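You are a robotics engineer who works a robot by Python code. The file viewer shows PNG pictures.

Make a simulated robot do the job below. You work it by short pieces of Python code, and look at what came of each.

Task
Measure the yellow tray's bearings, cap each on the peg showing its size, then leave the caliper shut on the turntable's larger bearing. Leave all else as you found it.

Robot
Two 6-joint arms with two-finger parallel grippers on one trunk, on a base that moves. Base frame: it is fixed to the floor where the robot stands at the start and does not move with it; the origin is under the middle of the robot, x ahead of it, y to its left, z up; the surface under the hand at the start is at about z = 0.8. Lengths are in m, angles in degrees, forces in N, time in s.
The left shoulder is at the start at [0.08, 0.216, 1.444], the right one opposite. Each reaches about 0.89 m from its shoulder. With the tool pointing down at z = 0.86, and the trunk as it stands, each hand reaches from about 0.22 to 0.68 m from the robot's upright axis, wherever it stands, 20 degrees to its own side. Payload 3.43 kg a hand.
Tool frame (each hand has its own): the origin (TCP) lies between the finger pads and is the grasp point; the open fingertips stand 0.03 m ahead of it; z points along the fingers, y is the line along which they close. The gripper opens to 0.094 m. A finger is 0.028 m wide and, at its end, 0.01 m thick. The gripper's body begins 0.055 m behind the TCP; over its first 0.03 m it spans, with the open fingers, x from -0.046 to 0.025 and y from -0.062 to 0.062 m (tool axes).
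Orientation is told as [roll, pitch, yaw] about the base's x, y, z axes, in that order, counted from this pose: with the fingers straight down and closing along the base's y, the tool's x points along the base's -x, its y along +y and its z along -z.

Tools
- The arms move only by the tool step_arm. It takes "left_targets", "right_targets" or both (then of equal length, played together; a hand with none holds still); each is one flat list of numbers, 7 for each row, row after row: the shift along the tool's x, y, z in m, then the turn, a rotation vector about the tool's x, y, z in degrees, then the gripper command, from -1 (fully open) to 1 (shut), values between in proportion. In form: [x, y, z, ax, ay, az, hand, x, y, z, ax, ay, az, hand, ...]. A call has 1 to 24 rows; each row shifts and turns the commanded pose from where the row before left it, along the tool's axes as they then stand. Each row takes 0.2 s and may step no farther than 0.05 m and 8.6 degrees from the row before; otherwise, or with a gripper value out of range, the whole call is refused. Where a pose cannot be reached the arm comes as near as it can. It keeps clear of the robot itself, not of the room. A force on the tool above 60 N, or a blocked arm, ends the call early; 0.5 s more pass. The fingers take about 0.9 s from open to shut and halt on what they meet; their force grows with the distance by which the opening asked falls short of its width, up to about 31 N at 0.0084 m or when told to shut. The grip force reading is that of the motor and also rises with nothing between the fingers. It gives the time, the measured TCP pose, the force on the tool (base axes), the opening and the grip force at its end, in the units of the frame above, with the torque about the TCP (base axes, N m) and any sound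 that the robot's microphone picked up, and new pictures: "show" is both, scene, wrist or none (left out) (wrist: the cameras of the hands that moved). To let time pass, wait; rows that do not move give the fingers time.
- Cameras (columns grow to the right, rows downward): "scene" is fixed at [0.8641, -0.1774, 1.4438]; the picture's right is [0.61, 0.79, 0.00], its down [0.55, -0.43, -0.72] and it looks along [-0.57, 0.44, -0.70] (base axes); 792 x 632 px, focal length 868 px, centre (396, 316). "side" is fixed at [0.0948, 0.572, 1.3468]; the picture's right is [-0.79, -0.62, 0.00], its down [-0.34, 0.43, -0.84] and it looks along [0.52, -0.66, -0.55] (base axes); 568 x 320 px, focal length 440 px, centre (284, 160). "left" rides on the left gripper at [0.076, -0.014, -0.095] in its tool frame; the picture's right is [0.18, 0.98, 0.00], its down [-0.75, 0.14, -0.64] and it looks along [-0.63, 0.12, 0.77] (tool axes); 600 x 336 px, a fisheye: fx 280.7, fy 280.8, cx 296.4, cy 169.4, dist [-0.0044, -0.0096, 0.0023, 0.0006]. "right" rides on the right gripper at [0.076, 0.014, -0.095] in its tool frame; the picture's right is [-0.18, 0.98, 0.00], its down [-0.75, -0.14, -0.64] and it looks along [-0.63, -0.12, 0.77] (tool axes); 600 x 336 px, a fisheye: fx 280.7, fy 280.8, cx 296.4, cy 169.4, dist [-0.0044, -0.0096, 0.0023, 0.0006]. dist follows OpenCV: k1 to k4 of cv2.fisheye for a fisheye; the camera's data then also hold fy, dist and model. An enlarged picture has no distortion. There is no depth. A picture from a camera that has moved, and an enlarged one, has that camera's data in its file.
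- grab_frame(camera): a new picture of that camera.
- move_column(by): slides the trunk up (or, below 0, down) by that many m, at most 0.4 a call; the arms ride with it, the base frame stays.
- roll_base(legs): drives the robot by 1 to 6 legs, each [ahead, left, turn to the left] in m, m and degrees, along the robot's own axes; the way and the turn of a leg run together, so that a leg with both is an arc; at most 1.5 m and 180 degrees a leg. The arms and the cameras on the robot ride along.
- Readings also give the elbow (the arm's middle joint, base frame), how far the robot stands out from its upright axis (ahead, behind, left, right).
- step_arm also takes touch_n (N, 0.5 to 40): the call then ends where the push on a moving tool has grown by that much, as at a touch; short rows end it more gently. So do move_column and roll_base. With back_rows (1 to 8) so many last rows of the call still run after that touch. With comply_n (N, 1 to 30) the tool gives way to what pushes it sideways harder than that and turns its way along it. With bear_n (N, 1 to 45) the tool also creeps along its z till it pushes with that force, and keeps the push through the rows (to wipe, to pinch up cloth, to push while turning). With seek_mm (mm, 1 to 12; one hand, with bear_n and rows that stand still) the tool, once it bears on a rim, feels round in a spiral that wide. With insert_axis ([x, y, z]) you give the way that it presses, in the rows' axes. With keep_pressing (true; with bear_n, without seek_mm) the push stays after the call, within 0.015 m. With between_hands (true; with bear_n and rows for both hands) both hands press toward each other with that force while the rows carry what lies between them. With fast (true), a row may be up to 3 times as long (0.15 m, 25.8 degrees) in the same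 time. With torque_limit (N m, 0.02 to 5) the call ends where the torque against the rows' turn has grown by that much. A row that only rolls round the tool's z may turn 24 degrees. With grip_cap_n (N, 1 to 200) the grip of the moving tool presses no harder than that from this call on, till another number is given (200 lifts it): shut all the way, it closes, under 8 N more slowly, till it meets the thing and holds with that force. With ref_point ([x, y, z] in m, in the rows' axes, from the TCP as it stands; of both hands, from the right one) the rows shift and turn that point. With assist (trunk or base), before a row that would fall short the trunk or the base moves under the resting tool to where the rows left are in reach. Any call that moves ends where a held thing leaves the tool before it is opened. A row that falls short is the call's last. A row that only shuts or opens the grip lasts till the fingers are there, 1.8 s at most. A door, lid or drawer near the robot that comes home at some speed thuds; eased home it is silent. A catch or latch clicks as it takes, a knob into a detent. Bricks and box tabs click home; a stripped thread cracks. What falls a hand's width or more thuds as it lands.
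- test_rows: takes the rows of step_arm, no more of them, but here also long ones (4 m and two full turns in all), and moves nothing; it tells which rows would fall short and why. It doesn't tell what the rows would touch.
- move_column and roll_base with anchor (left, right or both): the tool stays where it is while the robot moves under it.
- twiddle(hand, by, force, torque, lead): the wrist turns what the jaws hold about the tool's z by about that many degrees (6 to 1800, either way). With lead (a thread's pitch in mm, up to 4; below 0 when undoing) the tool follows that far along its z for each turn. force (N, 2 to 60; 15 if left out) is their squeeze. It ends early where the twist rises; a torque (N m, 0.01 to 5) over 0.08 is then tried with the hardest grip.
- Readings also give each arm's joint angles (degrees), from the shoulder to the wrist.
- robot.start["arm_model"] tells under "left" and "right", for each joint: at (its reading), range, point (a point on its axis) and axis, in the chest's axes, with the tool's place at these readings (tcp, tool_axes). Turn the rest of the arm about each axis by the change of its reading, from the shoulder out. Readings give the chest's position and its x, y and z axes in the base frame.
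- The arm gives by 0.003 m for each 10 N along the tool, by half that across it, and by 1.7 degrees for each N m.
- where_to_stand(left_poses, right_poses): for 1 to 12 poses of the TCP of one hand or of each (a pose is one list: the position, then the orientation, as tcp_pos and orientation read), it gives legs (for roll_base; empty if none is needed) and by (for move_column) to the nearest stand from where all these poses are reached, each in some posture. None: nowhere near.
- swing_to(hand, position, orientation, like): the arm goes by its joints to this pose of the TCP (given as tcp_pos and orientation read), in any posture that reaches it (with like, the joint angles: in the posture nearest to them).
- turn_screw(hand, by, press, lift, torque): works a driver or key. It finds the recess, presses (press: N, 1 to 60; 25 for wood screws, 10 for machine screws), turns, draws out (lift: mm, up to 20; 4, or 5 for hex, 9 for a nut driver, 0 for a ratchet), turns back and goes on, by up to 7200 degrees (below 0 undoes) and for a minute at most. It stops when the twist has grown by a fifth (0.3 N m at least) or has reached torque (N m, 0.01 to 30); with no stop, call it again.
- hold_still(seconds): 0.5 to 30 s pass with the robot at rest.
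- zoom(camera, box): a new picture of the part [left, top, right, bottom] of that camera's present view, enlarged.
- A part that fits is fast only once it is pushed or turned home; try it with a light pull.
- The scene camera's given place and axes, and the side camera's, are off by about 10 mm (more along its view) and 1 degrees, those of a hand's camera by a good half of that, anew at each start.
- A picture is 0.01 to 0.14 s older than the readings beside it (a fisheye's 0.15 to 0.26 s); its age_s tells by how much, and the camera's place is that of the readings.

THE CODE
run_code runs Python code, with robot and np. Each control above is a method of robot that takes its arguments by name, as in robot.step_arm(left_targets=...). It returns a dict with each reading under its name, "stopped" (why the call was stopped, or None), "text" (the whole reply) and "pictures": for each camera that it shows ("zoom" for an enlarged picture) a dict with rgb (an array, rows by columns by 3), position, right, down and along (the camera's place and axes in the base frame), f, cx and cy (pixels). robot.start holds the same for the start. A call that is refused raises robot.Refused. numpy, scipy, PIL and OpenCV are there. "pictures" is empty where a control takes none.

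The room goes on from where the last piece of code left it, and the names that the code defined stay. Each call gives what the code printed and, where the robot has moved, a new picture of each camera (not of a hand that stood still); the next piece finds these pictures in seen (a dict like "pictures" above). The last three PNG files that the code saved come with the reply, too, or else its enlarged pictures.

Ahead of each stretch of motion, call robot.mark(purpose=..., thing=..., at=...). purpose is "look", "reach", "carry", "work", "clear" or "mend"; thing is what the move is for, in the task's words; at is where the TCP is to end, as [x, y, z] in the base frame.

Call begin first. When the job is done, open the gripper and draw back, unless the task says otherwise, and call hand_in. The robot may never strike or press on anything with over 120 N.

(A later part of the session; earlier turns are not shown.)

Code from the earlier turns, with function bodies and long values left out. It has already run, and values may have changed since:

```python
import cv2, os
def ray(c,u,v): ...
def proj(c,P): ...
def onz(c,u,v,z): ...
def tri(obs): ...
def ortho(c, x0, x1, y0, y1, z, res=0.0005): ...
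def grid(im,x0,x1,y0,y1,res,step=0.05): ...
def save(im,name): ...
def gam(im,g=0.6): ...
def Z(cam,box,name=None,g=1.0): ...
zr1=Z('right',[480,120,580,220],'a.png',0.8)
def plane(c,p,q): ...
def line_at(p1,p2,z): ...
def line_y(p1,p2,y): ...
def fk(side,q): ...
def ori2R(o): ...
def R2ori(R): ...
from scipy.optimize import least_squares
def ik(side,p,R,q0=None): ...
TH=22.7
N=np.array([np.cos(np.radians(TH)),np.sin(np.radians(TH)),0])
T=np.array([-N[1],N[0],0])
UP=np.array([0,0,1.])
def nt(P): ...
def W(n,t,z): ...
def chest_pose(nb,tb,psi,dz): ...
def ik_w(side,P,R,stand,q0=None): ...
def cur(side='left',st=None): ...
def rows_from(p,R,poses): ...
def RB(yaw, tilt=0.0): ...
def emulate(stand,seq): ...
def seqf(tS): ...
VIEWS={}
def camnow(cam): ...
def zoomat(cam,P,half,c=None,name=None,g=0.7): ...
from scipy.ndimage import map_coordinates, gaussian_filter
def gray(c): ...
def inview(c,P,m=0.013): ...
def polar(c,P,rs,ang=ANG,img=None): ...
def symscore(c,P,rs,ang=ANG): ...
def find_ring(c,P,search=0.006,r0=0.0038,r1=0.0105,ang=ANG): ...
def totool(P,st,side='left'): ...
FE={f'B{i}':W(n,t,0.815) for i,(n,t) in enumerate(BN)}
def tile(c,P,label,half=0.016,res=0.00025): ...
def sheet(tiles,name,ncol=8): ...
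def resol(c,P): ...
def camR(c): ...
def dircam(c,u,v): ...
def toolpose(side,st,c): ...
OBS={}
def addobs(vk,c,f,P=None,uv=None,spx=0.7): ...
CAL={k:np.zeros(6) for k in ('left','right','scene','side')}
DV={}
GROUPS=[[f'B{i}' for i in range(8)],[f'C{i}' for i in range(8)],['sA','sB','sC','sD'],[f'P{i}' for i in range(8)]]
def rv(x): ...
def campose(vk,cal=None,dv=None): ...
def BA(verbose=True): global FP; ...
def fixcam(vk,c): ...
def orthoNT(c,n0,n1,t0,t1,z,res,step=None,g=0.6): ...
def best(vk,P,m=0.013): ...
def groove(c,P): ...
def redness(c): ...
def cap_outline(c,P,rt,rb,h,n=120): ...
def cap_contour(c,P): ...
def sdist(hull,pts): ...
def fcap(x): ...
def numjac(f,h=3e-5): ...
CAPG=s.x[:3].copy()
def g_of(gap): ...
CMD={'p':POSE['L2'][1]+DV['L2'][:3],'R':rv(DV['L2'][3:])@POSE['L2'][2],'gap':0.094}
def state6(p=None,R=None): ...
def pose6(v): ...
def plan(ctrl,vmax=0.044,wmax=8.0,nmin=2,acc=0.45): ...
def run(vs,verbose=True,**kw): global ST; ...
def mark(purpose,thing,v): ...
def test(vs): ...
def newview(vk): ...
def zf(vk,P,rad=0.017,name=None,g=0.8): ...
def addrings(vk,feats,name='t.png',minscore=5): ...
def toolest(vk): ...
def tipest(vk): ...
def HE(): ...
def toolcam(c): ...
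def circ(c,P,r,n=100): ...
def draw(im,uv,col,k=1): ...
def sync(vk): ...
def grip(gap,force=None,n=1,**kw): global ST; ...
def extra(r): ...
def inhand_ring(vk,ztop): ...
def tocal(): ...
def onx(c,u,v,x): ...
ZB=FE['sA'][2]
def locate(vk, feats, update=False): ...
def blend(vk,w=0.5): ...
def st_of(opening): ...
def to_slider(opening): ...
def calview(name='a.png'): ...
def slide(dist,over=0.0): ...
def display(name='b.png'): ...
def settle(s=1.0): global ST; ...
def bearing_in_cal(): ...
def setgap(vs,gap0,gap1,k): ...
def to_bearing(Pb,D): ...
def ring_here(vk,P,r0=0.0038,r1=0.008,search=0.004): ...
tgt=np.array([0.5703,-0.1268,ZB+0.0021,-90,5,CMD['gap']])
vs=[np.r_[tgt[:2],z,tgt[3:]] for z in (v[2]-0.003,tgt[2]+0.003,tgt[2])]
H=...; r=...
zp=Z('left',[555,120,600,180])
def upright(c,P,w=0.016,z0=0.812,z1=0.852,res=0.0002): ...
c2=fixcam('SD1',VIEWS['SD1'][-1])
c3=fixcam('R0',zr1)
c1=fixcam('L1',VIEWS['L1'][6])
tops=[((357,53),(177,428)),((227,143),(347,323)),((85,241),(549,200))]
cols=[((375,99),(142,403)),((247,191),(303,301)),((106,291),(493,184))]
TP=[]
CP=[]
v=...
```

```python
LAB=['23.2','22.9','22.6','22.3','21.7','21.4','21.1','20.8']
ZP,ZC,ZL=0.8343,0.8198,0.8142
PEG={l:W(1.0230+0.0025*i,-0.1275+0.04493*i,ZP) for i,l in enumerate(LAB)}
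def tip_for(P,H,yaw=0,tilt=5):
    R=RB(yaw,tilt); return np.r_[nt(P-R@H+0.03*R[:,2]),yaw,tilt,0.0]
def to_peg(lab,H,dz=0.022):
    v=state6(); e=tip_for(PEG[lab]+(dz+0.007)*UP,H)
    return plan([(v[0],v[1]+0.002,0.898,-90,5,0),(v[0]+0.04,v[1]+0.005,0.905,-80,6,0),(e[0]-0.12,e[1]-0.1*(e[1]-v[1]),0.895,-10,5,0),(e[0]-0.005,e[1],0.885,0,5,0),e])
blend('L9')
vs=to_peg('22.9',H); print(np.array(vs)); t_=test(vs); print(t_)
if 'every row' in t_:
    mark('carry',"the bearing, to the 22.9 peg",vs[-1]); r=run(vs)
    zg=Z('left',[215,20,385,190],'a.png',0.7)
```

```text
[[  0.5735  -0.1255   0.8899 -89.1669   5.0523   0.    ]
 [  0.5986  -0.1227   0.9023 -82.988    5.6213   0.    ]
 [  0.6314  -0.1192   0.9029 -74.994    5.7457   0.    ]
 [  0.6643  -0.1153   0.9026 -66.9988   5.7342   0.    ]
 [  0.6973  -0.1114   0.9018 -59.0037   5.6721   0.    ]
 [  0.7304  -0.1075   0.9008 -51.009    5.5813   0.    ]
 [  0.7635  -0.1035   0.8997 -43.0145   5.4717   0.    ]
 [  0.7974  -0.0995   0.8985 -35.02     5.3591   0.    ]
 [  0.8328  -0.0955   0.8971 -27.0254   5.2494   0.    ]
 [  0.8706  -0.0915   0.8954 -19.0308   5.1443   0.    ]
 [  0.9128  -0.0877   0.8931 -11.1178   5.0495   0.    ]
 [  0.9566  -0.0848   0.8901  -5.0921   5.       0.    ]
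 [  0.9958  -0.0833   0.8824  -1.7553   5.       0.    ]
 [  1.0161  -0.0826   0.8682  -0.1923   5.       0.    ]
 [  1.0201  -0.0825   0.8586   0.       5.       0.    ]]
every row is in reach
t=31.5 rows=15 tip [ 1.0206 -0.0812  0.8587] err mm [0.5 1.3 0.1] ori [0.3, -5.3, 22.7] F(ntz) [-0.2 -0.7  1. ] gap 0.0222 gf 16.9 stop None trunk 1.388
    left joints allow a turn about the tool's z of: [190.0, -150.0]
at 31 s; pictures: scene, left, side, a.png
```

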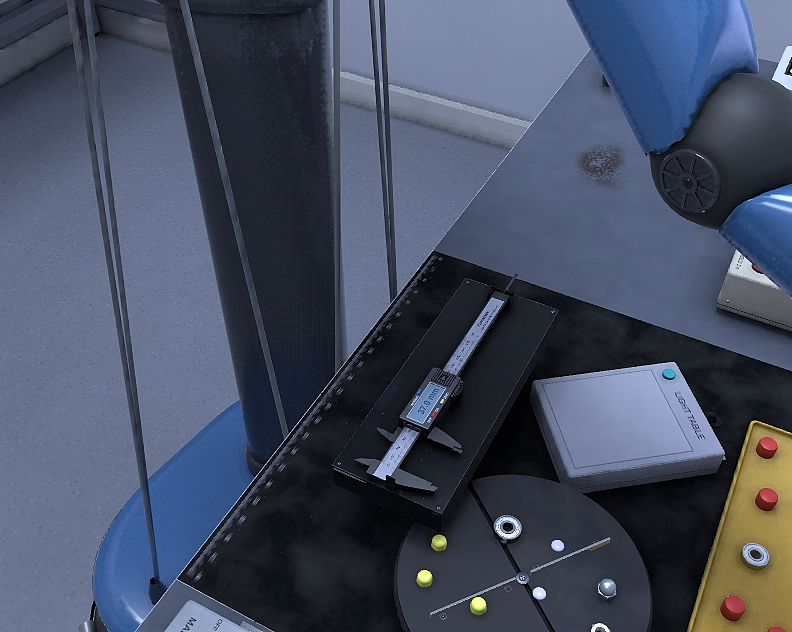

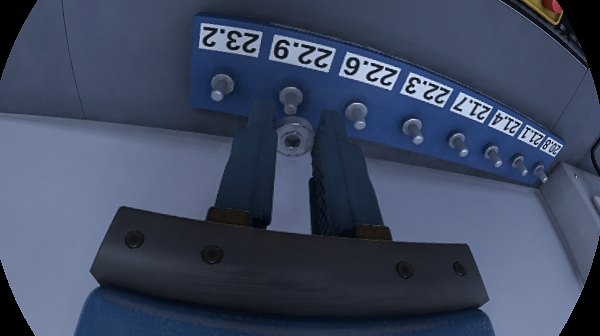

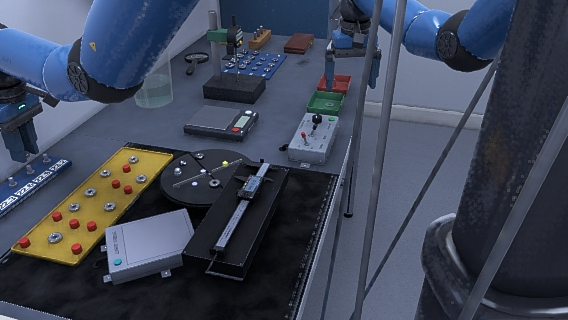

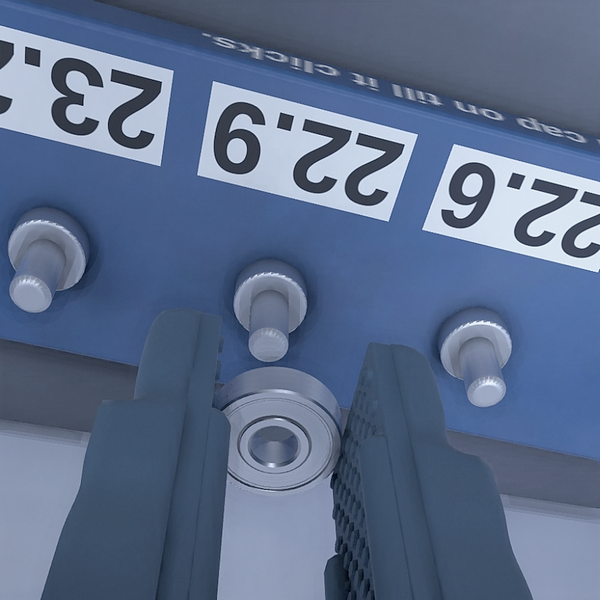

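```python
newview('L10')
for b in ([185,10,285,110],[250,20,350,120],[320,40,420,140],[390,60,480,150],[440,80,520,160],[480,100,545,165],[515,115,575,175]): VIEWS['L10'].append(Z('left',b))
PA=np.radians(-3.2); e_t=np.array([np.sin(-PA),np.cos(PA)]); e_n=np.array([np.cos(PA),-np.sin(-PA)])
LC={i:np.array([0.9938+0.0025*i,-0.1258+0.04493*i]) for i in range(8)}
def label_corners(c,i,z=None,ctr=None,dbg=None):
    z=ZL if z is None else z; ctr=LC[i] if ctr is None else ctr
    hw,hh=0.0195,0.009
    def P(a,b):
        q=ctr+np.multiply.outer(a,e_t)+np.multiply.outer(b,e_n); return q[...,0:1]*N+q[...,1:2]*T+z*UP
    g=c['rgb'][...,0].astype(float); H_,W_=g.shape; s=np.arange(-0.0028,0.0028,0.00005); lines=[]
    for kind,sg in (('a',-1),('a',1),('b',-1),('b',1)):
        u=np.linspace(-1,1,25)*((hh if kind=='a' else hw)*0.8); U,S_=np.meshgrid(u,s,indexing='ij')
        Q=P(sg*(hw+S_),U) if kind=='a' else P(U,sg*(hh+S_))
        uv=proj(c,Q); ok=((uv>1)&(uv<[W_-2,H_-2])).all((1,2))
        pr=gaussian_filter(map_coordinates(g,[uv[...,1],uv[...,0]],order=1,mode='nearest'),(0,2))
        pts=[]
        for k in np.where(ok)[0]:
            p=pr[k]; lo=np.median(p[-12:]); hi=p.max()
            if hi<lo*1.7+15: continue
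            th=(lo+hi)/2; j=np.where(p>th)[0][-1]
            if j>=len(p)-2: continue
            pts.append((u[k],s[j]+(p[j]-th)/(p[j]-p[j+1])*0.00005))
        if len(pts)<12: lines.append(None); continue
        pts=np.array(pts); w=np.ones(len(pts),bool)
        for _ in range(3):
            co=np.polyfit(pts[w,0],pts[w,1],1); res=np.abs(pts[:,1]-np.polyval(co,pts[:,0])); w=res<=max(0.00008,2.5*np.median(res))
        lines.append(co if np.median(res)<0.00012 else None)
    out={}
    for ia,sa in ((0,-1),(1,1)):
        for ib,sb in ((2,-1),(3,1)):
            if lines[ia] is None or lines[ib] is None: continue
            a,b=sa*hw,sb*hh
            for _ in range(4): a=sa*(hw+np.polyval(lines[ia],b)); b=sb*(hh+np.polyval(lines[ib],a))
            out[f'l{i}{ia}{ib}']=P(np.array(a),np.array(b))
    return out
def labelpt(i): return W(*LC[i],ZL)
for vk in ('L10','L1','L2','SD1'):
    for i in range(8):
        c=best(vk,labelpt(i),0.021)
        if c is None: continue
        o=label_corners(c,i); print(vk,i,round(resol(c,labelpt(i)),1),{k:tuple(np.round(nt(v)[:2],4).tolist()) for k,v in o.items()})
c=fixcam('L10',Z('left',[260,0,560,160]))
def front(c,t0,t1,res=0.00025):
    ts=np.arange(t1,t0,-res); zs=np.arange(0.818,0.797,-res); Zg,Tg=np.meshgrid(zs,ts,indexing='ij')
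    n_=0.9805+(Tg+0.1258)*0.0556
    uv=proj(c,n_[...,None]*N+Tg[...,None]*T+Zg[...,None]*UP).astype(np.float32)
    return gam(cv2.remap(np.ascontiguousarray(c['rgb']),uv[...,0],uv[...,1],cv2.INTER_CUBIC),0.7)
save(np.vstack([front(fixcam('L10',v),0.0,0.22) for v in VIEWS['L10'][4:8]]+[front(fixcam('R0',VIEWS['R0'][4]),0.0,0.22)]),'a.png')
save(gam(Z('left',[520,120,600,200])['rgb'],0.7),'b.png')
```

```text
L10 0 7.9 {'l002': (0.9849, -0.1451), 'l003': (1.0018, -0.146), 'l012': (0.9869, -0.1073), 'l013': (1.0038, -0.1082)}
L10 1 8.9 {'l102': (0.9872, -0.1004), 'l103': (1.0041, -0.1013), 'l112': (0.9892, -0.0626), 'l113': (1.0061, -0.0635)}
L10 2 7.4 {'l202': (0.9896, -0.0557), 'l203': (1.0065, -0.0565), 'l212': (0.9916, -0.0178), 'l213': (1.0085, -0.0186)}
L10 3 5.7 {'l302': (0.9919, -0.0109), 'l303': (1.0089, -0.0117), 'l312': (0.9939, 0.027), 'l313': (1.0109, 0.0262)}
L10 4 4.5 {'l402': (0.9942, 0.034), 'l403': (1.0112, 0.0331), 'l412': (0.9962, 0.0719), 'l413': (1.0132, 0.0711)}
L10 5 4.0 {'l502': (0.9966, 0.0789), 'l503': (1.0136, 0.078), 'l512': (0.9986, 0.1169), 'l513': (1.0156, 0.1161)}
L10 6 3.5 {'l602': (0.999, 0.1239), 'l603': (1.0159, 0.123), 'l612': (1.001, 0.1619), 'l613': (1.0179, 0.1611)}
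L10 7 2.6 {'l702': (1.0013, 0.1689), 'l703': (1.0183, 0.1681), 'l712': (1.0033, 0.207), 'l713': (1.0203, 0.2062)}
L1 0 2.1 {'l002': (0.9855, -0.1449), 'l003': (1.0026, -0.1458), 'l012': (0.9874, -0.1069), 'l013': (1.0045, -0.1078)}
L1 1 2.3 {'l102': (0.9878, -0.0999), 'l103': (1.0048, -0.1008), 'l112': (0.9897, -0.062), 'l113': (1.0067, -0.0629)}
L1 2 2.5 {'l202': (0.99, -0.055), 'l203': (1.0071, -0.0559), 'l212': (0.9919, -0.0171), 'l213': (1.009, -0.018)}
L1 3 0.9 {'l302': (0.9919, -0.0102), 'l303': (1.0091, -0.0111), 'l312': (0.9939, 0.0277), 'l313': (1.0109, 0.0268)}
L1 4 1.0 {'l402': (0.9942, 0.0346), 'l403': (1.0113, 0.0337)}
L2 1 1.8 {'l102': (0.9876, -0.1), 'l103': (1.0046, -0.1009), 'l112': (0.9895, -0.062), 'l113': (1.0066, -0.0629)}
L2 2 0.9 {'l202': (0.9897, -0.0551), 'l203': (1.0067, -0.0559), 'l212': (0.9917, -0.0171), 'l213': (1.0088, -0.018)}
SD1 0 1.9 {'l002': (0.9844, -0.1445), 'l003': (1.0015, -0.1454), 'l012': (0.9865, -0.1065), 'l013': (1.0036, -0.1074)}
SD1 1 2.0 {'l102': (0.9868, -0.0997), 'l103': (1.0039, -0.1005), 'l112': (0.9888, -0.0617), 'l113': (1.0059, -0.0625)}
SD1 2 1.5 {'l202': (0.9893, -0.0549), 'l203': (1.0065, -0.0558), 'l212': (0.9913, -0.0169), 'l213': (1.0084, -0.0178)}
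at 31 s; pictures: a.png, b.png
```

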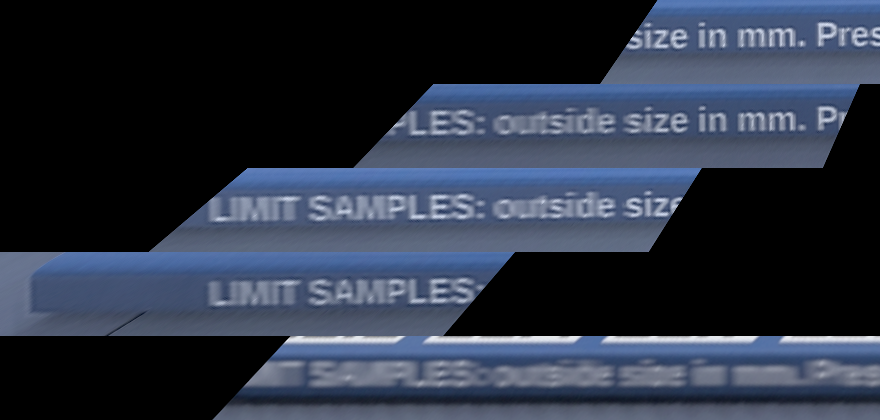

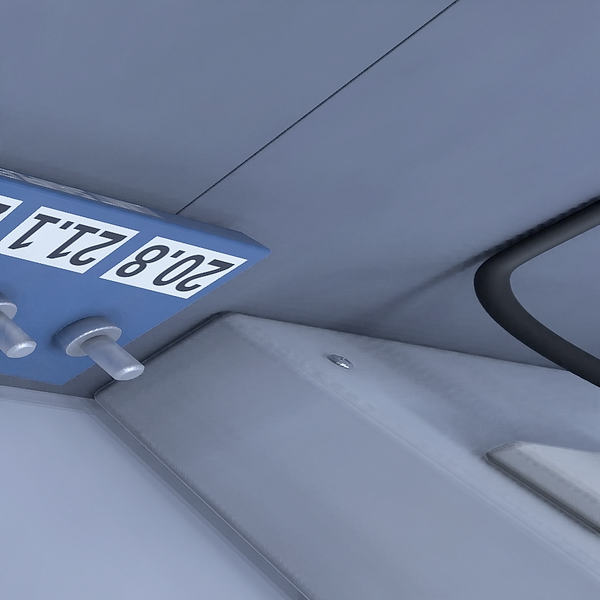

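```python
for i in range(8): LC[i]=np.array([0.9944+0.00235*i,-0.1266+0.04494*i])
GROUPS.append([f'l{i}{a}{b}' for i in range(8) for a in (0,1) for b in (2,3)])
for vk in ('L10','L1','L2','SD1'):
    for i in range(8):
        c=best(vk,labelpt(i),0.021)
        if c is None or resol(c,labelpt(i))<1.4: continue
        for k,P in label_corners(c,i).items():
            if k[2:] not in ('02','13'): continue
            FE.setdefault(k,P.copy()); addobs(vk,c,k,P,spx=0.7)
BA(False)
for k in CAL: print(k,np.round(CAL[k][:3]*1e3,1),np.round(np.degrees(CAL[k][3:]),2))
for k in DV: print(k,np.round(DV[k][:3]*1e3,1),np.round(np.degrees(DV[k][3:]),2))
for k in FE: print(k,nt(FE[k]))
zd=fixcam('L10',Z('left',[520,120,600,200]))
print('duct',nt(onz(zd,92,397,0.8)),nt(onz(zd,222,313,0.8)),nt(onz(zd,0,388,0.8)))
print(tipest('L10'),state6())
```

```text
left [-1.3  0.6  0.7] [0.05 0.17 0.21]
right [-2.1  2.3  0.8] [ 0.25  0.21 -0.27]
scene [ 4.3  8.  10.3] [-0.2   0.72  0.95]
side [-8.6  4.7  6.5] [-0.37 -0.28  0.06]
L0 [-0.3 -0.1 -0.1] [-0.01 -0.    0.04]
R0 [ 0.1  0.1 -0. ] [-0.    0.01  0.01]
L1 [ 1.4 -0.  -1.7] [-0.03  0.04 -0.03]
L2 [-0.5 -0.2 -0.1] [-0.01  0.   -0.01]
L3 [0.7 0.1 0.2] [-0.01 -0.02  0.01]
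L4 [-0.7 -0.2 -0.6] [-0.01 -0.01 -0.  ]
L5 [-0.7  1.1  0.6] [ 0.08 -0.1  -0.02]
L6 [ 0.1 -0.2  0.3] [-0.01  0.02  0.02]
L7 [ 0.3 -0.2  0.4] [-0.01  0.01  0.02]
L8 [-0.5  0.   0.2] [ 0.   -0.01 -0.  ]
L9 [ 0.2 -0.5  0.6] [-0.01 -0.01 -0.02]
L10 [0.  0.1 0.3] [-0. -0. -0.]
B0 [ 0.803  -0.198   0.8103]
B1 [ 0.8562 -0.194   0.8103]
B2 [ 0.8017 -0.1353  0.8103]
B3 [ 0.8846 -0.1324  0.8103]
B4 [ 0.8115 -0.0392  0.8103]
B5 [ 0.8742 -0.0673  0.8103]
B6 [ 0.8753 -0.0199  0.8103]
B7 [0.8532 0.0593 0.8103]
T608 [ 0.632  -0.1265  0.8384]
T626 [ 0.7014 -0.2083  0.8374]
sA [ 0.5852 -0.156   0.8715]
sB [ 0.4983 -0.1561  0.8715]
sC [0.498  0.0846 0.8715]
sD [0.585  0.0845 0.8715]
hub [ 0.6577 -0.1578  0.8334]
btn [0.6987 0.0984 0.832 ]
C0 [ 0.8499 -0.1576  0.8163]
C1 [ 0.8054 -0.0932  0.8163]
C2 [ 0.8395 -0.1032  0.8163]
C3 [0.8082 0.0185 0.8163]
C4 [0.8422 0.0217 0.8163]
C5 [0.8862 0.013  0.8163]
C6 [0.7975 0.0737 0.8163]
C7 [0.8933 0.0851 0.8163]
H5 [ 0.571  -0.1275  0.8942]
l002 [ 0.9853 -0.1451  0.8136]
l013 [ 1.0043 -0.1081  0.8136]
l102 [ 0.9877 -0.1002  0.8136]
l113 [ 1.0067 -0.0632  0.8136]
l202 [ 0.9901 -0.0553  0.8136]
l213 [ 1.0091 -0.0182  0.8136]
l302 [ 0.9925 -0.0104  0.8136]
l313 [1.0115 0.0268 0.8136]
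l402 [0.9948 0.0346 0.8136]
l413 [1.0139 0.0718 0.8136]
l502 [0.9972 0.0797 0.8136]
l513 [1.0163 0.1169 0.8136]
l602 [0.9996 0.1248 0.8136]
l613 [1.0187 0.1621 0.8136]
l702 [1.002  0.1699 0.8136]
l713 [1.0211 0.2073 0.8136]
duct [1.0819 0.2555 0.8   ] [1.0317 0.2539 0.8   ] [1.0845 0.2115 0.8   ]
[ 1.0204 -0.0815  0.8596] [ 1.0201 -0.0825  0.8586  0.      5.      0.    ]
at 31 s; pictures: 227_zoom.png
```

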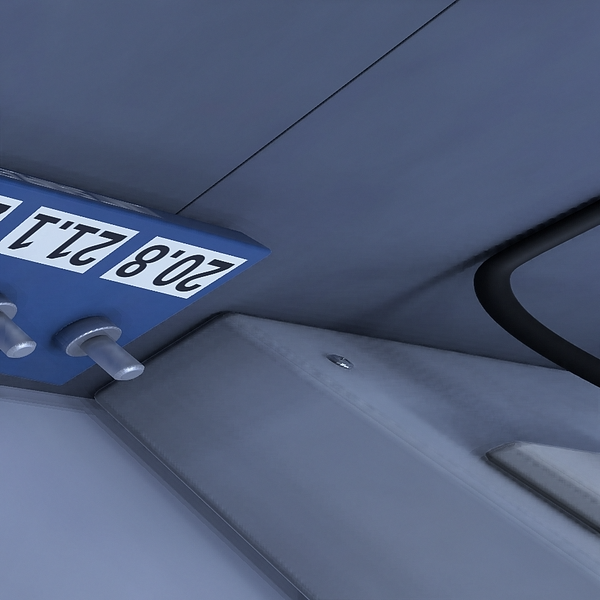

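```python
ZB=FE['sA'][2]; ZJ=ZB+0.008; ZF=FE['B0'][2]-0.007; ZL=FE['l002'][2]; ZS=ZB+0.0108
for i in range(8): LC[i]=nt((FE[f'l{i}02']+FE[f'l{i}13'])/2)[:2]
print(LC)
d_=(LC[5]-LC[0]); PA=-np.arctan2(d_[0],d_[1]); e_t=np.array([np.sin(-PA),np.cos(PA)]); e_n=np.array([np.cos(PA),-np.sin(-PA)]); print(np.degrees(PA))
def pegP(i,off,z): q=LC[i]+off[0]*e_n+off[1]*e_t; return W(q[0],q[1],z)
def overlay(c,i,off,hc,hp,rc=0.008,rp=0.00375,half=0.02,size=300):
    P=pegP(i,off,ZL+0.01); u,v=proj(c,P); hpx=half*c['f']/((P-c['position'])@c['along'])
    k=size/(2*hpx); M=np.array([[k,0,size/2-k*u],[0,k,size/2-k*v]])
    im=gam(cv2.warpAffine(np.ascontiguousarray(c['rgb']),M,(size,size),flags=cv2.INTER_CUBIC),0.8).copy()
    for z,r_,col in ((ZL,rc,(0,255,0)),(ZL+hc,rc,(255,0,0)),(ZL+hc,rp,(255,255,0)),(ZL+hp,rp,(255,0,255))):
        uv=circ(c,pegP(i,off,z),r_,40)@M[:,:2].T+M[:,2]
        for q in uv: cv2.circle(im,tuple(np.round(q*16).astype(int)),10,col,-1,cv2.LINE_AA,4)
    return im
off=(0.0285,0.0); hc,hp=0.006,0.0202
cs=[(best('L10',pegP(i,off,ZL+0.01)),i) for i in (0,1,2,4)]+[(fixcam('L1',VIEWS['L1'][6]),1),(fixcam('SD1',VIEWS['SD1'][-1]),1)]
sheet([overlay(c,i,off,hc,hp,half=0.016,size=400) for c,i in cs],'a.png',3)
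```

```text
{0: array([ 0.9948, -0.1266]), 1: array([ 0.9972, -0.0817]), 2: array([ 0.9996, -0.0368]), 3: array([1.002 , 0.0082]), 4: array([1.0044, 0.0532]), 5: array([1.0068, 0.0983]), 6: array([1.0092, 0.1434]), 7: array([1.0116, 0.1886])}
-3.040828111501807
at 31 s; pictures: a.png
```

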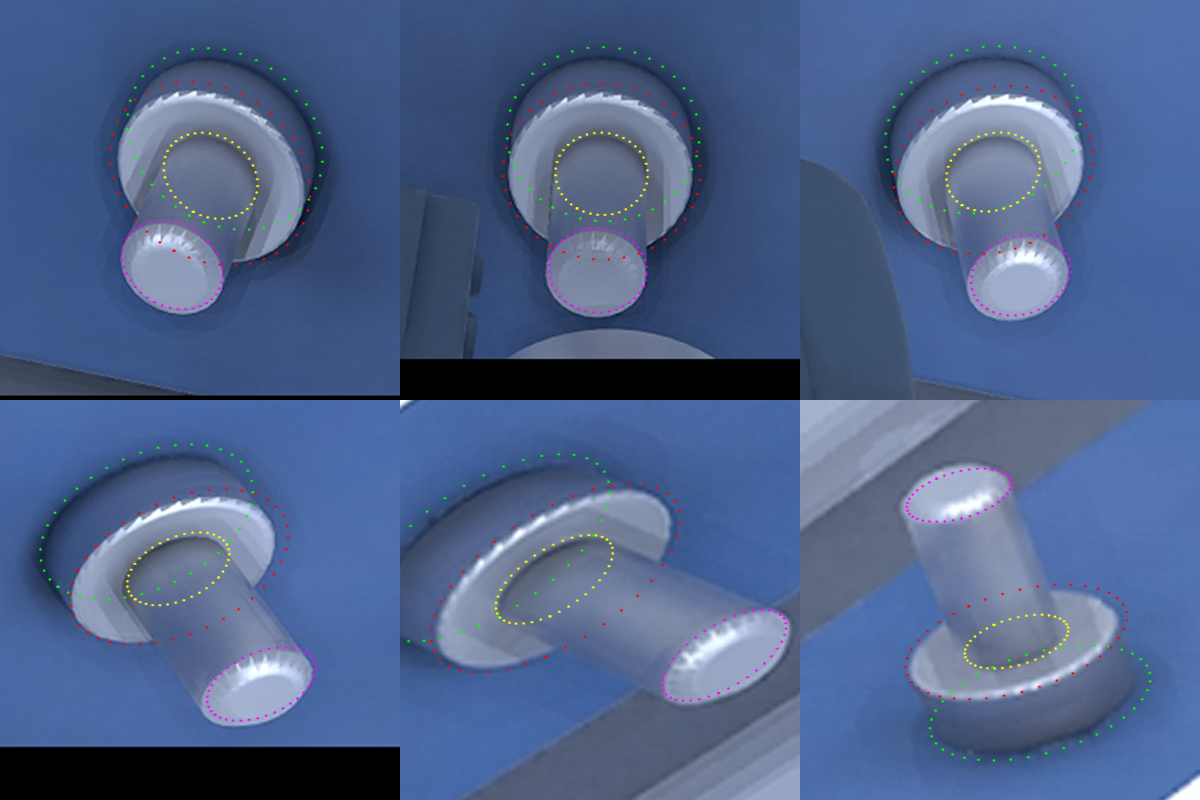

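```python
off=(0.0289,-0.0001); hc,hp=0.006,0.0198
sheet([overlay(c,i,off,hc,hp,rc=0.0075,half=0.014,size=400) for c,i in cs],'a.png',3)
def held_ring(vk,H):
    p,R=toolest(vk); P=p+R@H; c=zf(vk,P,0.017); Pf,s=find_ring(c,P,0.002,0.0038,0.0078)
    return R.T@(Pf-p),Pf,s,c
H2,Pf,s,c=held_ring('L10',H); print(H,H2,s,nt(Pf))
im=gam(c['rgb'],0.7).copy()
for z,r_,col in ((0,0.01145,(255,0,0)),(0,0.004,(255,0,0)),(-0.007,0.01145,(0,255,0))): draw(im,circ(c,Pf+z*UP,r_),col)
save(im,'b.png')
```

```text
[-0.0058 -0.0001  0.0258] [-0.0059 -0.      0.0258] 3.332808434453645 [ 1.0259 -0.0815  0.8642]
at 31 s; pictures: a.png, b.png
```

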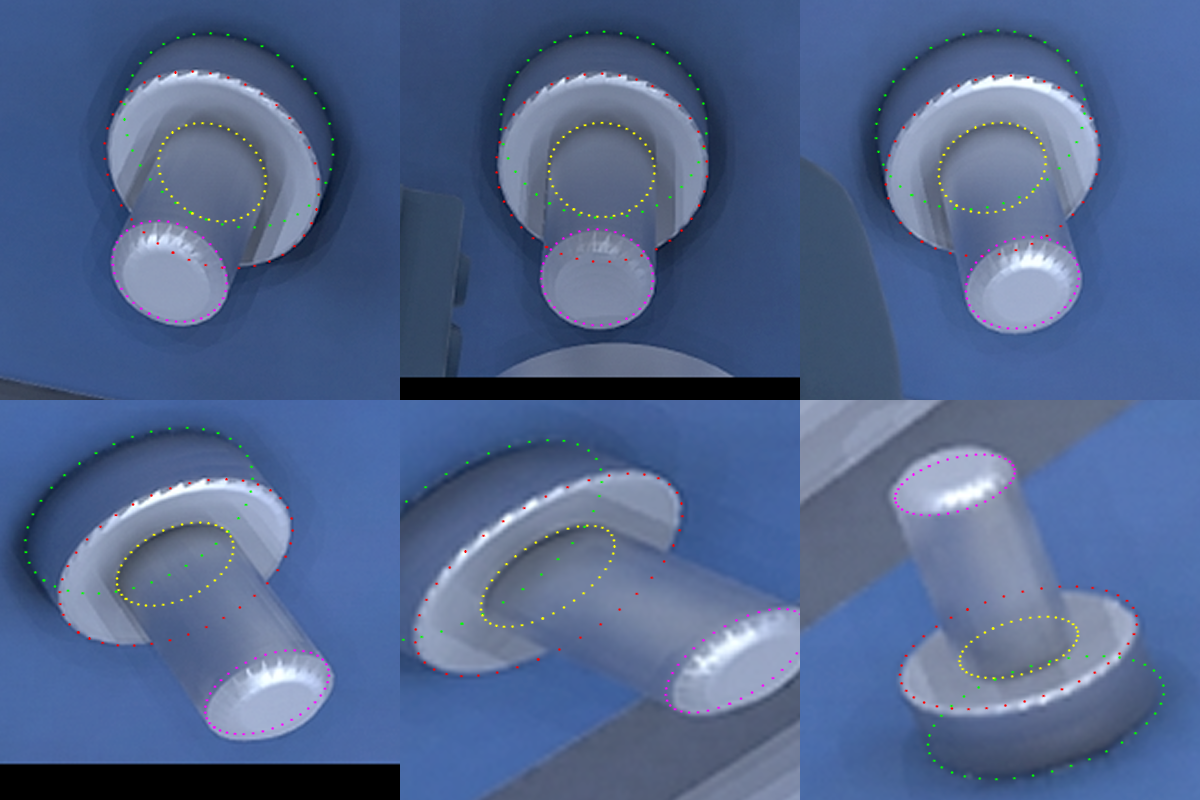

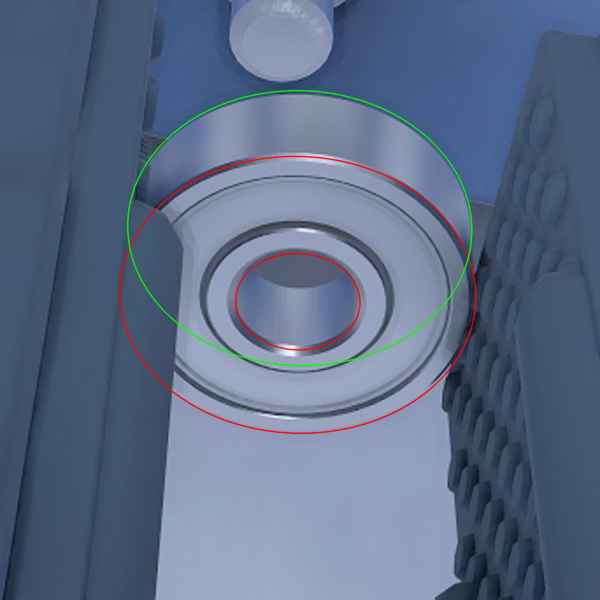

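```python
H=H2; ZP,ZC=ZL+0.0208,ZL+0.006
PEG={l:pegP(i,off,ZP) for i,l in enumerate(LAB)}
# all label corners, from the close view
for i in range(8):
    o=label_corners(best('L10',labelpt(i),0.021),i)
    for k,P in o.items(): FE[k]=P.copy()
def resect(vk):
    keys=[k for k in OBS if k[0]==vk]
    def f(y):
        p,R=campose(vk,CAL,{vk:y}); out=[]
        for k in keys:
            q=R.T@(FE[k[1]]-p); e=(q/np.linalg.norm(q)-OBS[k][0])/max(OBS[k][1],0.0001/np.linalg.norm(q)); out.append(e/(1+(np.linalg.norm(e)/2.5)**2)**0.25)
        return np.concatenate(out+[y/np.r_[[0.0008]*3,[np.radians(0.08)]*3]])
    s=least_squares(f,DV[vk],x_scale=0.001); DV[vk]=s.x
    print(vk,'tip',tipest(vk),'cmd',state6()[:3],'n',len(keys),'cost',round(2*s.cost,1),'ori',np.round(R2ori(toolest(vk)[1])-[0,0,TH],2))
VN=[10]
def nextview():
    VN[0]+=1; vk=f'L{VN[0]}'; newview(vk); return vk
def locate_board(i):
    vk=nextview()
    for j in range(max(0,i-2),min(8,i+3)):
        c=zf(vk,labelpt(j),0.026)
        if c is None: continue
        for k,P in label_corners(c,j).items(): addobs(vk,c,k,P,spx=0.8)
    resect(vk); return vk
blend('L10',1.0)
e=tip_for(PEG['22.9']+(0.0015+0.007)*UP,H)
vs=plan([e],vmax=0.01); mark('carry',"the bearing, onto the 22.9 peg",tip_for(PEG['22.9']+(ZC+0.007-ZP)*UP,H)); r=run(vs)
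vk=locate_board(1)
H2,Pf,s,c=held_ring(vk,H); print('bearing - peg mm',np.round(nt(Pf-0.007*UP-PEG['22.9'])*1e3,2),H2)
zg=Z('left',[235,60,365,190],'a.png',0.7)
```

```text
t=32.8 rows=5 tip [ 1.0212 -0.0846  0.8378] err mm [ 0.7 -1.3 -0.5] ori [-0.1, -4.7, 22.8] F(ntz) [-0.  -0.3 -0.3] gap 0.0222 gf 17.6 stop None trunk 1.388
    left joints allow a turn about the tool's z of: [190.0, -150.0]
L11 tip [ 1.0204 -0.0841  0.8386] cmd [ 1.0206 -0.0833  0.8383] n 16 cost 8.6 ori [-0.02 -4.79  0.12]
bearing - peg mm [-0.22 -0.8   1.84] [-0.0058 -0.0001  0.0258]
at 33 s; pictures: scene, left, side, a.png
```

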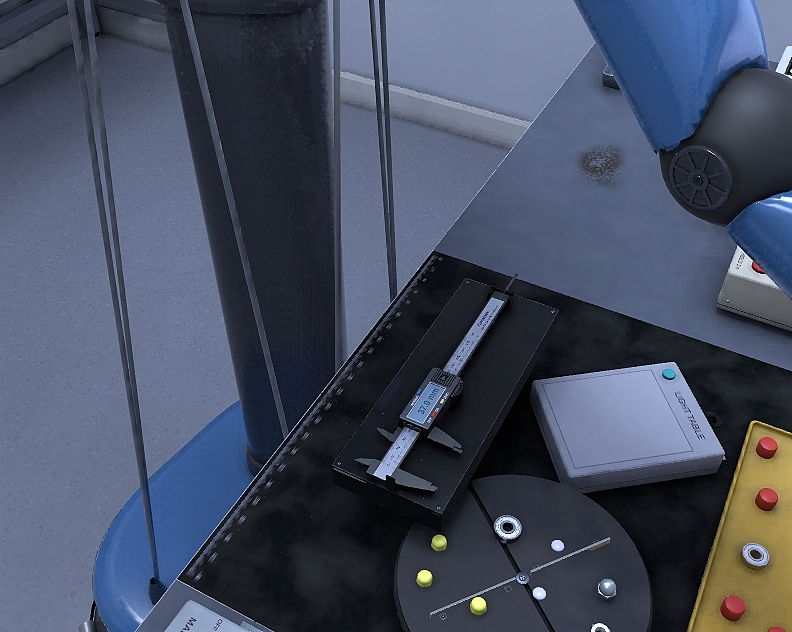

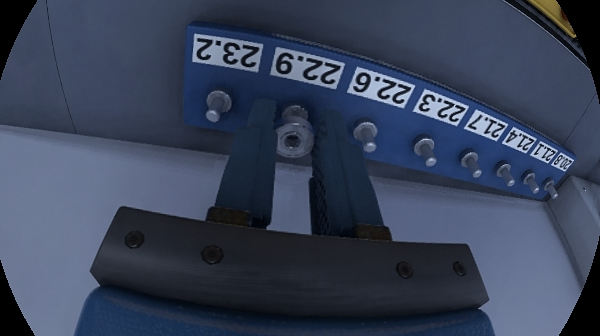

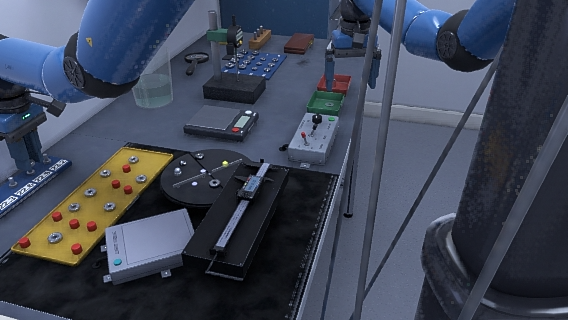

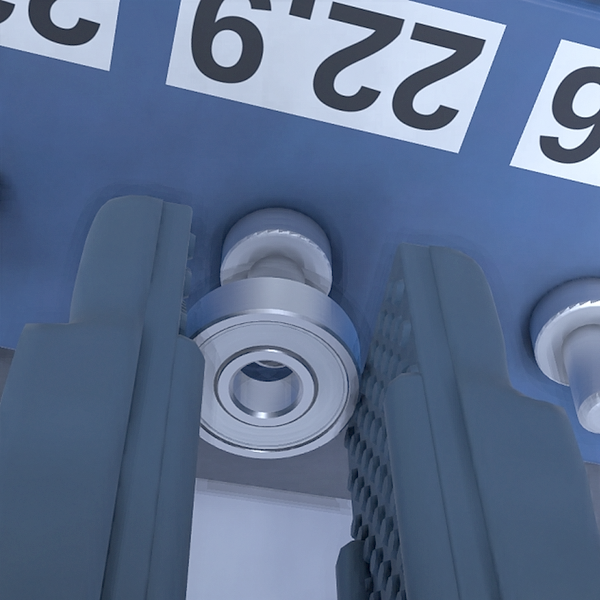

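```python
def insert_rows(err,depth,first=0.001):
    v=state6(); v[:2]-=err[:2]; out=[]; z0=v[2]
    for d in (first*0.4,first+0.0012,first+0.003,first+0.006,depth-0.0045,depth-0.0015,depth+0.0003):
        w=v.copy(); w[2]=z0-d; out.append(w)
    return out
err=nt(Pf-0.007*UP-PEG['22.9']); CMD['p']=CMD['p']+np.array([0,0,tipest(vk)[2]-state6()[2]])
vs=insert_rows(err*0.9,err[2]+ZP-ZC); print(np.array(vs)[:,:3])
r=run(vs,touch_n=5)
vk=locate_board(1)
H2,Pf,s,c=held_ring(vk,H); print('bearing - seat mm',np.round(nt(Pf-0.007*UP-PEG['22.9']+(ZP-ZC)*UP)*1e3,2),H2)
zg=Z('left',[235,60,365,190],'a.png',0.7)
```

```text
[[ 1.0208 -0.0826  0.8382]
 [ 1.0208 -0.0826  0.8364]
 [ 1.0208 -0.0826  0.8346]
 [ 1.0208 -0.0826  0.8316]
 [ 1.0208 -0.0826  0.8265]
 [ 1.0208 -0.0826  0.8235]
 [ 1.0208 -0.0826  0.8217]]
t=34.3 rows=7 tip [ 1.0208 -0.0832  0.8333] err mm [ 0.1 -0.5 11.6] ori [-0.1, -4.8, 22.8] F(ntz) [0.4 2.  0.9] gap 0.0222 gf 17.4 stop stopped in row 5 (left hand): the force on the tool changed by as much as was asked; the commanded pose now lies on the row's line, as far along as the tool got trunk 1.388
    left joints allow a turn about the tool's z of: [190.0, -150.0] | stopped in row 5 (left hand): the force on the tool changed by as much as was asked; the commanded pose now lies on the row's line, as far along as the tool got
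L12 tip [ 1.0204 -0.0834  0.8345] cmd [ 1.0208 -0.0832  0.8333] n 16 cost 5.4 ori [-0.02 -4.86  0.14]
bearing - seat mm [-0.06 -0.09 12.58] [-0.006  -0.0001  0.0259]
at 34 s; pictures: scene, side, a.png
```

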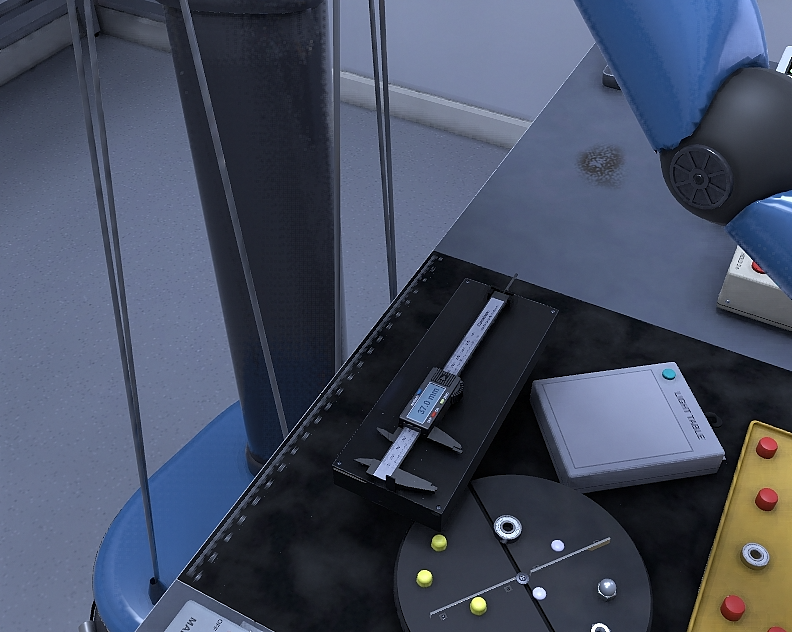

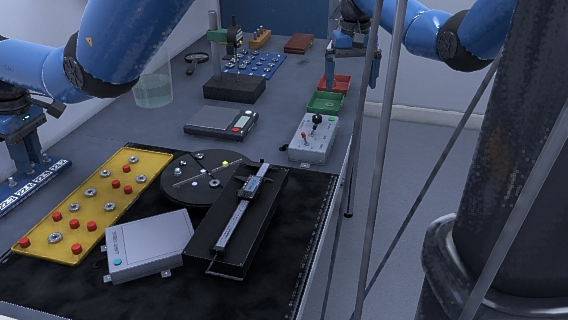

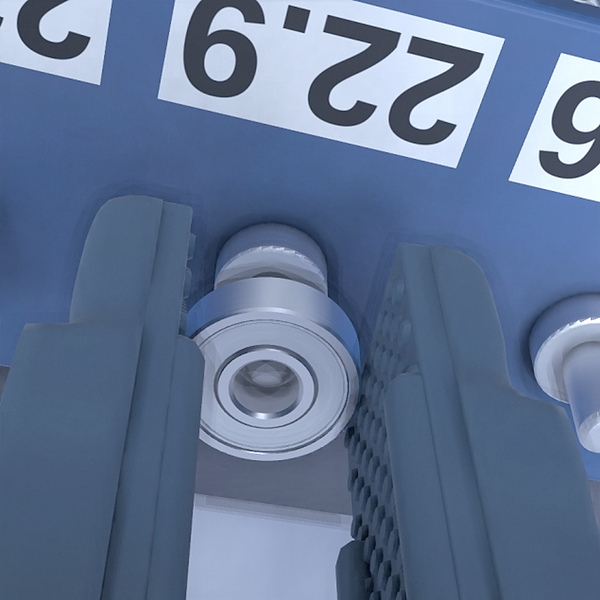

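```python
def setcmd(v):
    CMD['p'],CMD['R'],_=pose6(v); CMD['gap']=float(v[5])
v=vs[3].copy(); v[2]=tipest(vk)[2]; setcmd(v)
vs=[v+np.array([0,0.0004,-d,0,0,0]) for d in (0.002,0.0055,0.009,0.0115,0.0128)]
r=run(vs,touch_n=8)
vk=locate_board(1)
H2,Pf,s,c=held_ring(vk,H); print('bearing - seat mm',np.round(nt(Pf-0.007*UP-PEG['22.9']+(ZP-ZC)*UP)*1e3,2),H2)
zg=Z('left',[235,60,365,190],'a.png',0.7)
```

```text
t=35.7 rows=5 tip [ 1.0204 -0.083   0.8223] err mm [-0.3 -0.7  0.6] ori [0.0, -4.8, 22.8] F(ntz) [1.9 1.7 1.1] gap 0.0222 gf 17.3 stop None trunk 1.388
    left joints allow a turn about the tool's z of: [190.0, -150.0]
L13 tip [ 1.0205 -0.0833  0.8237] cmd [ 1.0208 -0.0822  0.8217] n 16 cost 4.1 ori [ 0.02 -4.91  0.15]
bearing - seat mm [ 0.02 -0.03  1.74] [-0.006  -0.0001  0.0259]
at 36 s; pictures: scene, left, side, a.png
```

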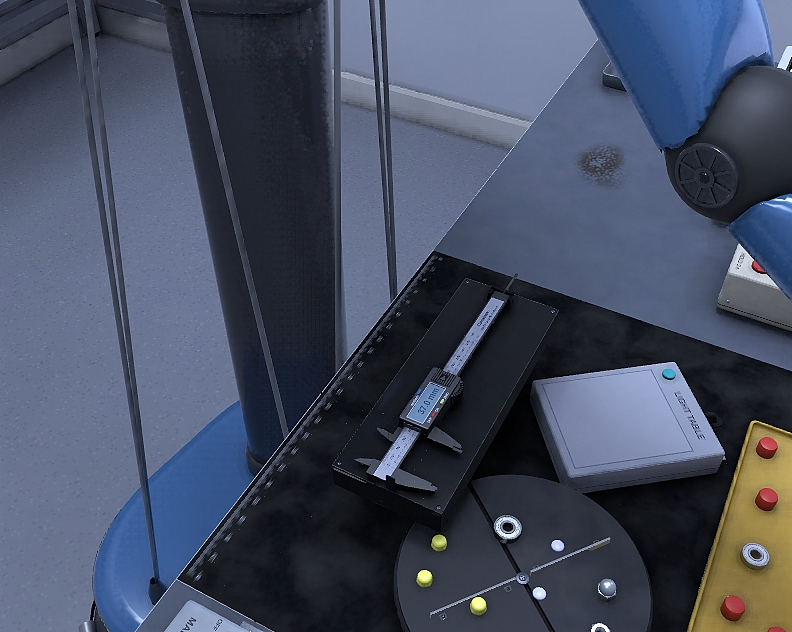

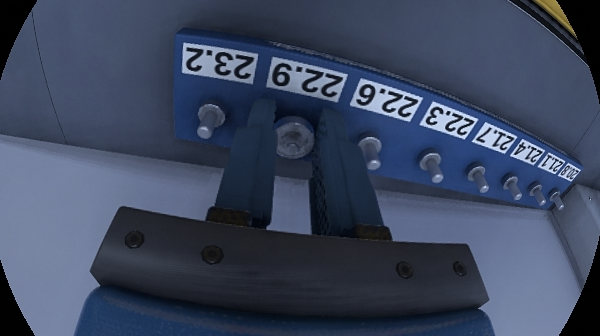

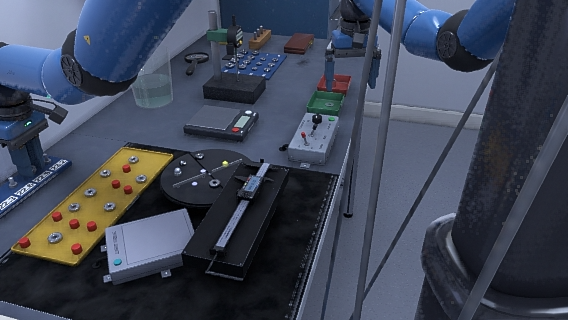

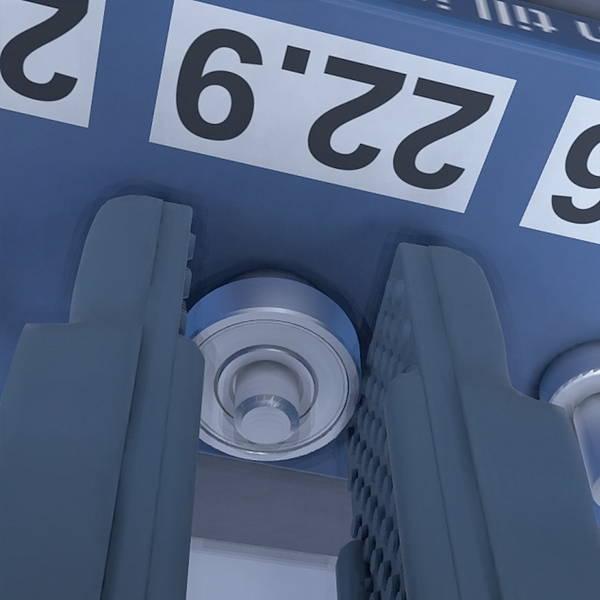

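```python
# refit the caps with the frozen calibration
dat=[]
for i in range(8):
    P=FE[f'C{i}']
    for vk_ in ('L1','L2','L3','L4','L5','SD1','SC0'):
        c=best(vk_,P,0.012)
        if c is None or resol(c,P)<1.3: continue
        ct=cap_contour(c,P)
        if ct is not None: dat.append((i,vk_,c,ct))
x0=np.r_[CAPG,0.8155,np.array([nt(FE[f'C{i}'])[:2] for i in range(8)]).ravel()]
s=least_squares(fcap,x0,jac=numjac(fcap),loss='soft_l1',f_scale=0.7,x_scale=0.001,max_nfev=20)
print([(i,k) for i,k,_,_ in dat]); print(s.x[:4],s.x[4:].reshape(-1,2),np.median(np.abs(s.fun)),ZF)
CAPG=s.x[:3].copy()
for i in range(8): FE[f'C{i}']=W(s.x[4+2*i],s.x[5+2*i],s.x[3])
CMD['p']=CMD['p']+np.array([0,0,0.0015])
v=state6(); v[2]-=0.0015; v2=v.copy(); v2[5]=0.029
r=run([v,v2],grip_cap_n=200)
zg=Z('left',[235,60,365,190],'a.png',0.7)
```

```text
[(0, 'L1'), (0, 'L2'), (1, 'L1'), (1, 'L2'), (1, 'SD1'), (1, 'SC0'), (2, 'L1'), (2, 'L2'), (2, 'SD1'), (3, 'L1'), (3, 'SD1'), (3, 'SC0'), (4, 'L1'), (4, 'SD1'), (5, 'L1'), (5, 'L2'), (5, 'SD1'), (6, 'SD1'), (6, 'SC0'), (7, 'L4'), (7, 'SD1')]
[0.0077 0.0078 0.0115 0.8152] [[ 0.8502 -0.158 ]
 [ 0.8059 -0.0936]
 [ 0.8399 -0.1036]
 [ 0.8088  0.0182]
 [ 0.8427  0.0213]
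 [ 0.8867  0.0126]
 [ 0.798   0.0734]
 [ 0.8935  0.0849]] 0.3914351693233906 0.803270600448476
t=37.1 rows=2 tip [ 1.0214 -0.0833  0.8197] err mm [ 0.7 -1.1 -2. ] ori [0.1, -4.9, 22.9] F(ntz) [-0.1  0.2  1.1] gap 0.0292 gf 0.0 stop None trunk 1.388
    left joints allow a turn about the tool's z of: [190.0, -150.0]
at 37 s; pictures: scene, left, side, a.png
```

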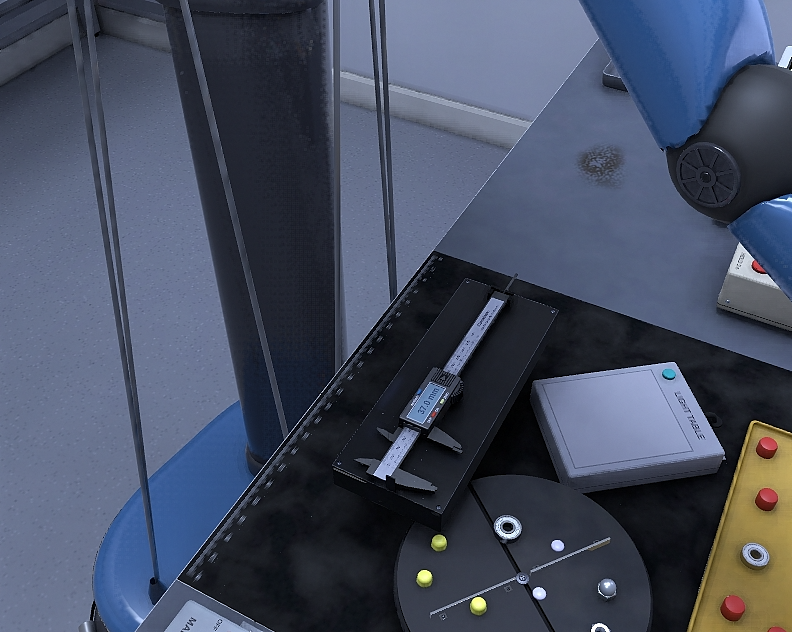

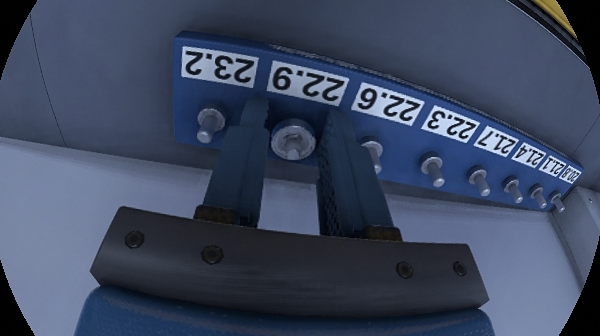

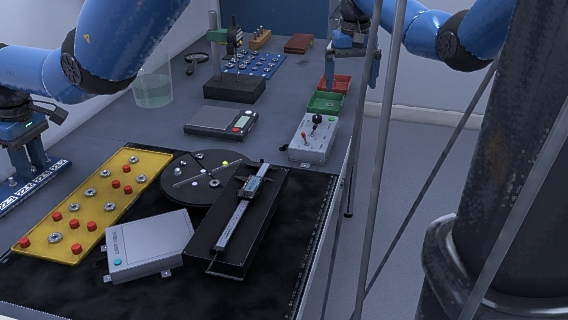

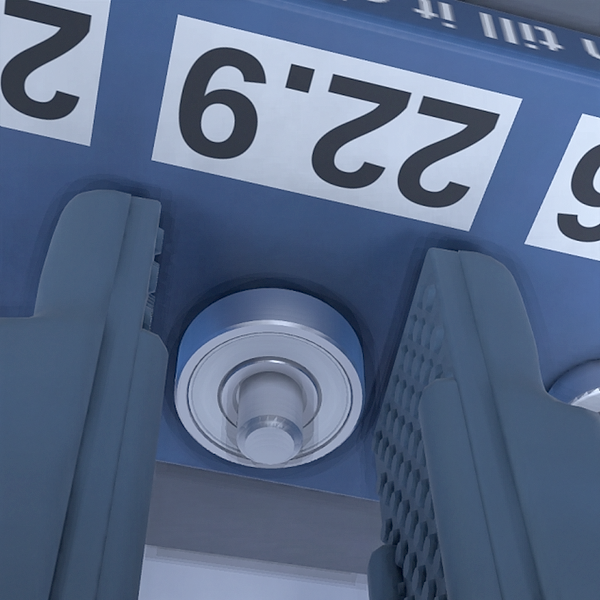

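```python
vk=locate_board(1); blend(vk,0.7)
def to_cap(i,offs=0.0,gap=0.0225,tilt=5,zt=0.0045):
    v=state6(); c=nt(FE[f'C{i}']); e=np.array([c[0]-offs,c[1],ZF+zt,0,tilt,gap])
    vs=plan([(v[0],v[1],0.852,0,5,0),(v[0]-0.03,v[1]+0.18*(e[1]-v[1]),0.858,0,5,0),(e[0]+0.015,e[1]+0.1*(v[1]-e[1]),0.852,0,tilt,0),(e[0],e[1],0.842,0,tilt,0),(e[0],e[1],0.825,0,tilt,0),e],vmax=0.04)
    return setgap(vs,v[5],gap,2)
vs=to_cap(0); print(np.array(vs))
mark('reach',"a cap in the yellow tray",vs[-1]); r=run(vs)
def locate_tray(feats):
    vk=nextview(); addrings(vk,feats); resect(vk); return vk
vk=locate_tray(['B1','B2','B3','B4','B5','B6'])
zg=Z('left',[235,60,365,190],'a.png',0.7)
```

```text
L14 tip [ 1.0197 -0.0839  0.8211] cmd [ 1.0208 -0.0822  0.8217] n 16 cost 11.3 ori [ 0.09 -4.83  0.17]
[[ 1.0192 -0.0837  0.834   0.0705  4.9301  0.029 ]
 [ 1.0043 -0.0904  0.8551  0.      5.      0.029 ]
 [ 0.9719 -0.1046  0.8565  0.      5.      0.0225]
 [ 0.9393 -0.1186  0.8555  0.      5.      0.0225]
 [ 0.9067 -0.1327  0.8538  0.      5.      0.0225]
 [ 0.8743 -0.1468  0.8509  0.      5.      0.0225]
 [ 0.8504 -0.1579  0.8365  0.      5.      0.0225]
 [ 0.8502 -0.158   0.8162  0.      5.      0.0225]
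 [ 0.8502 -0.158   0.8078  0.      5.      0.0225]]
t=39.4 rows=9 tip [ 0.8518 -0.1582  0.8062] err mm [ 1.6 -0.2 -1.6] ori [0.0, -4.8, 22.3] F(ntz) [-0.1 -0.2  0.2] gap 0.022 gf 0.0 stop None trunk 1.3881
    left joints allow a turn about the tool's z of: [200.0, -130.0]
L15 tip [ 0.852  -0.1575  0.8073] cmd [ 0.8502 -0.158   0.8078] n 5 cost 4.3 ori [-0.   -4.92 -0.35]
at 39 s; pictures: scene, left, side, t.png, a.png
```

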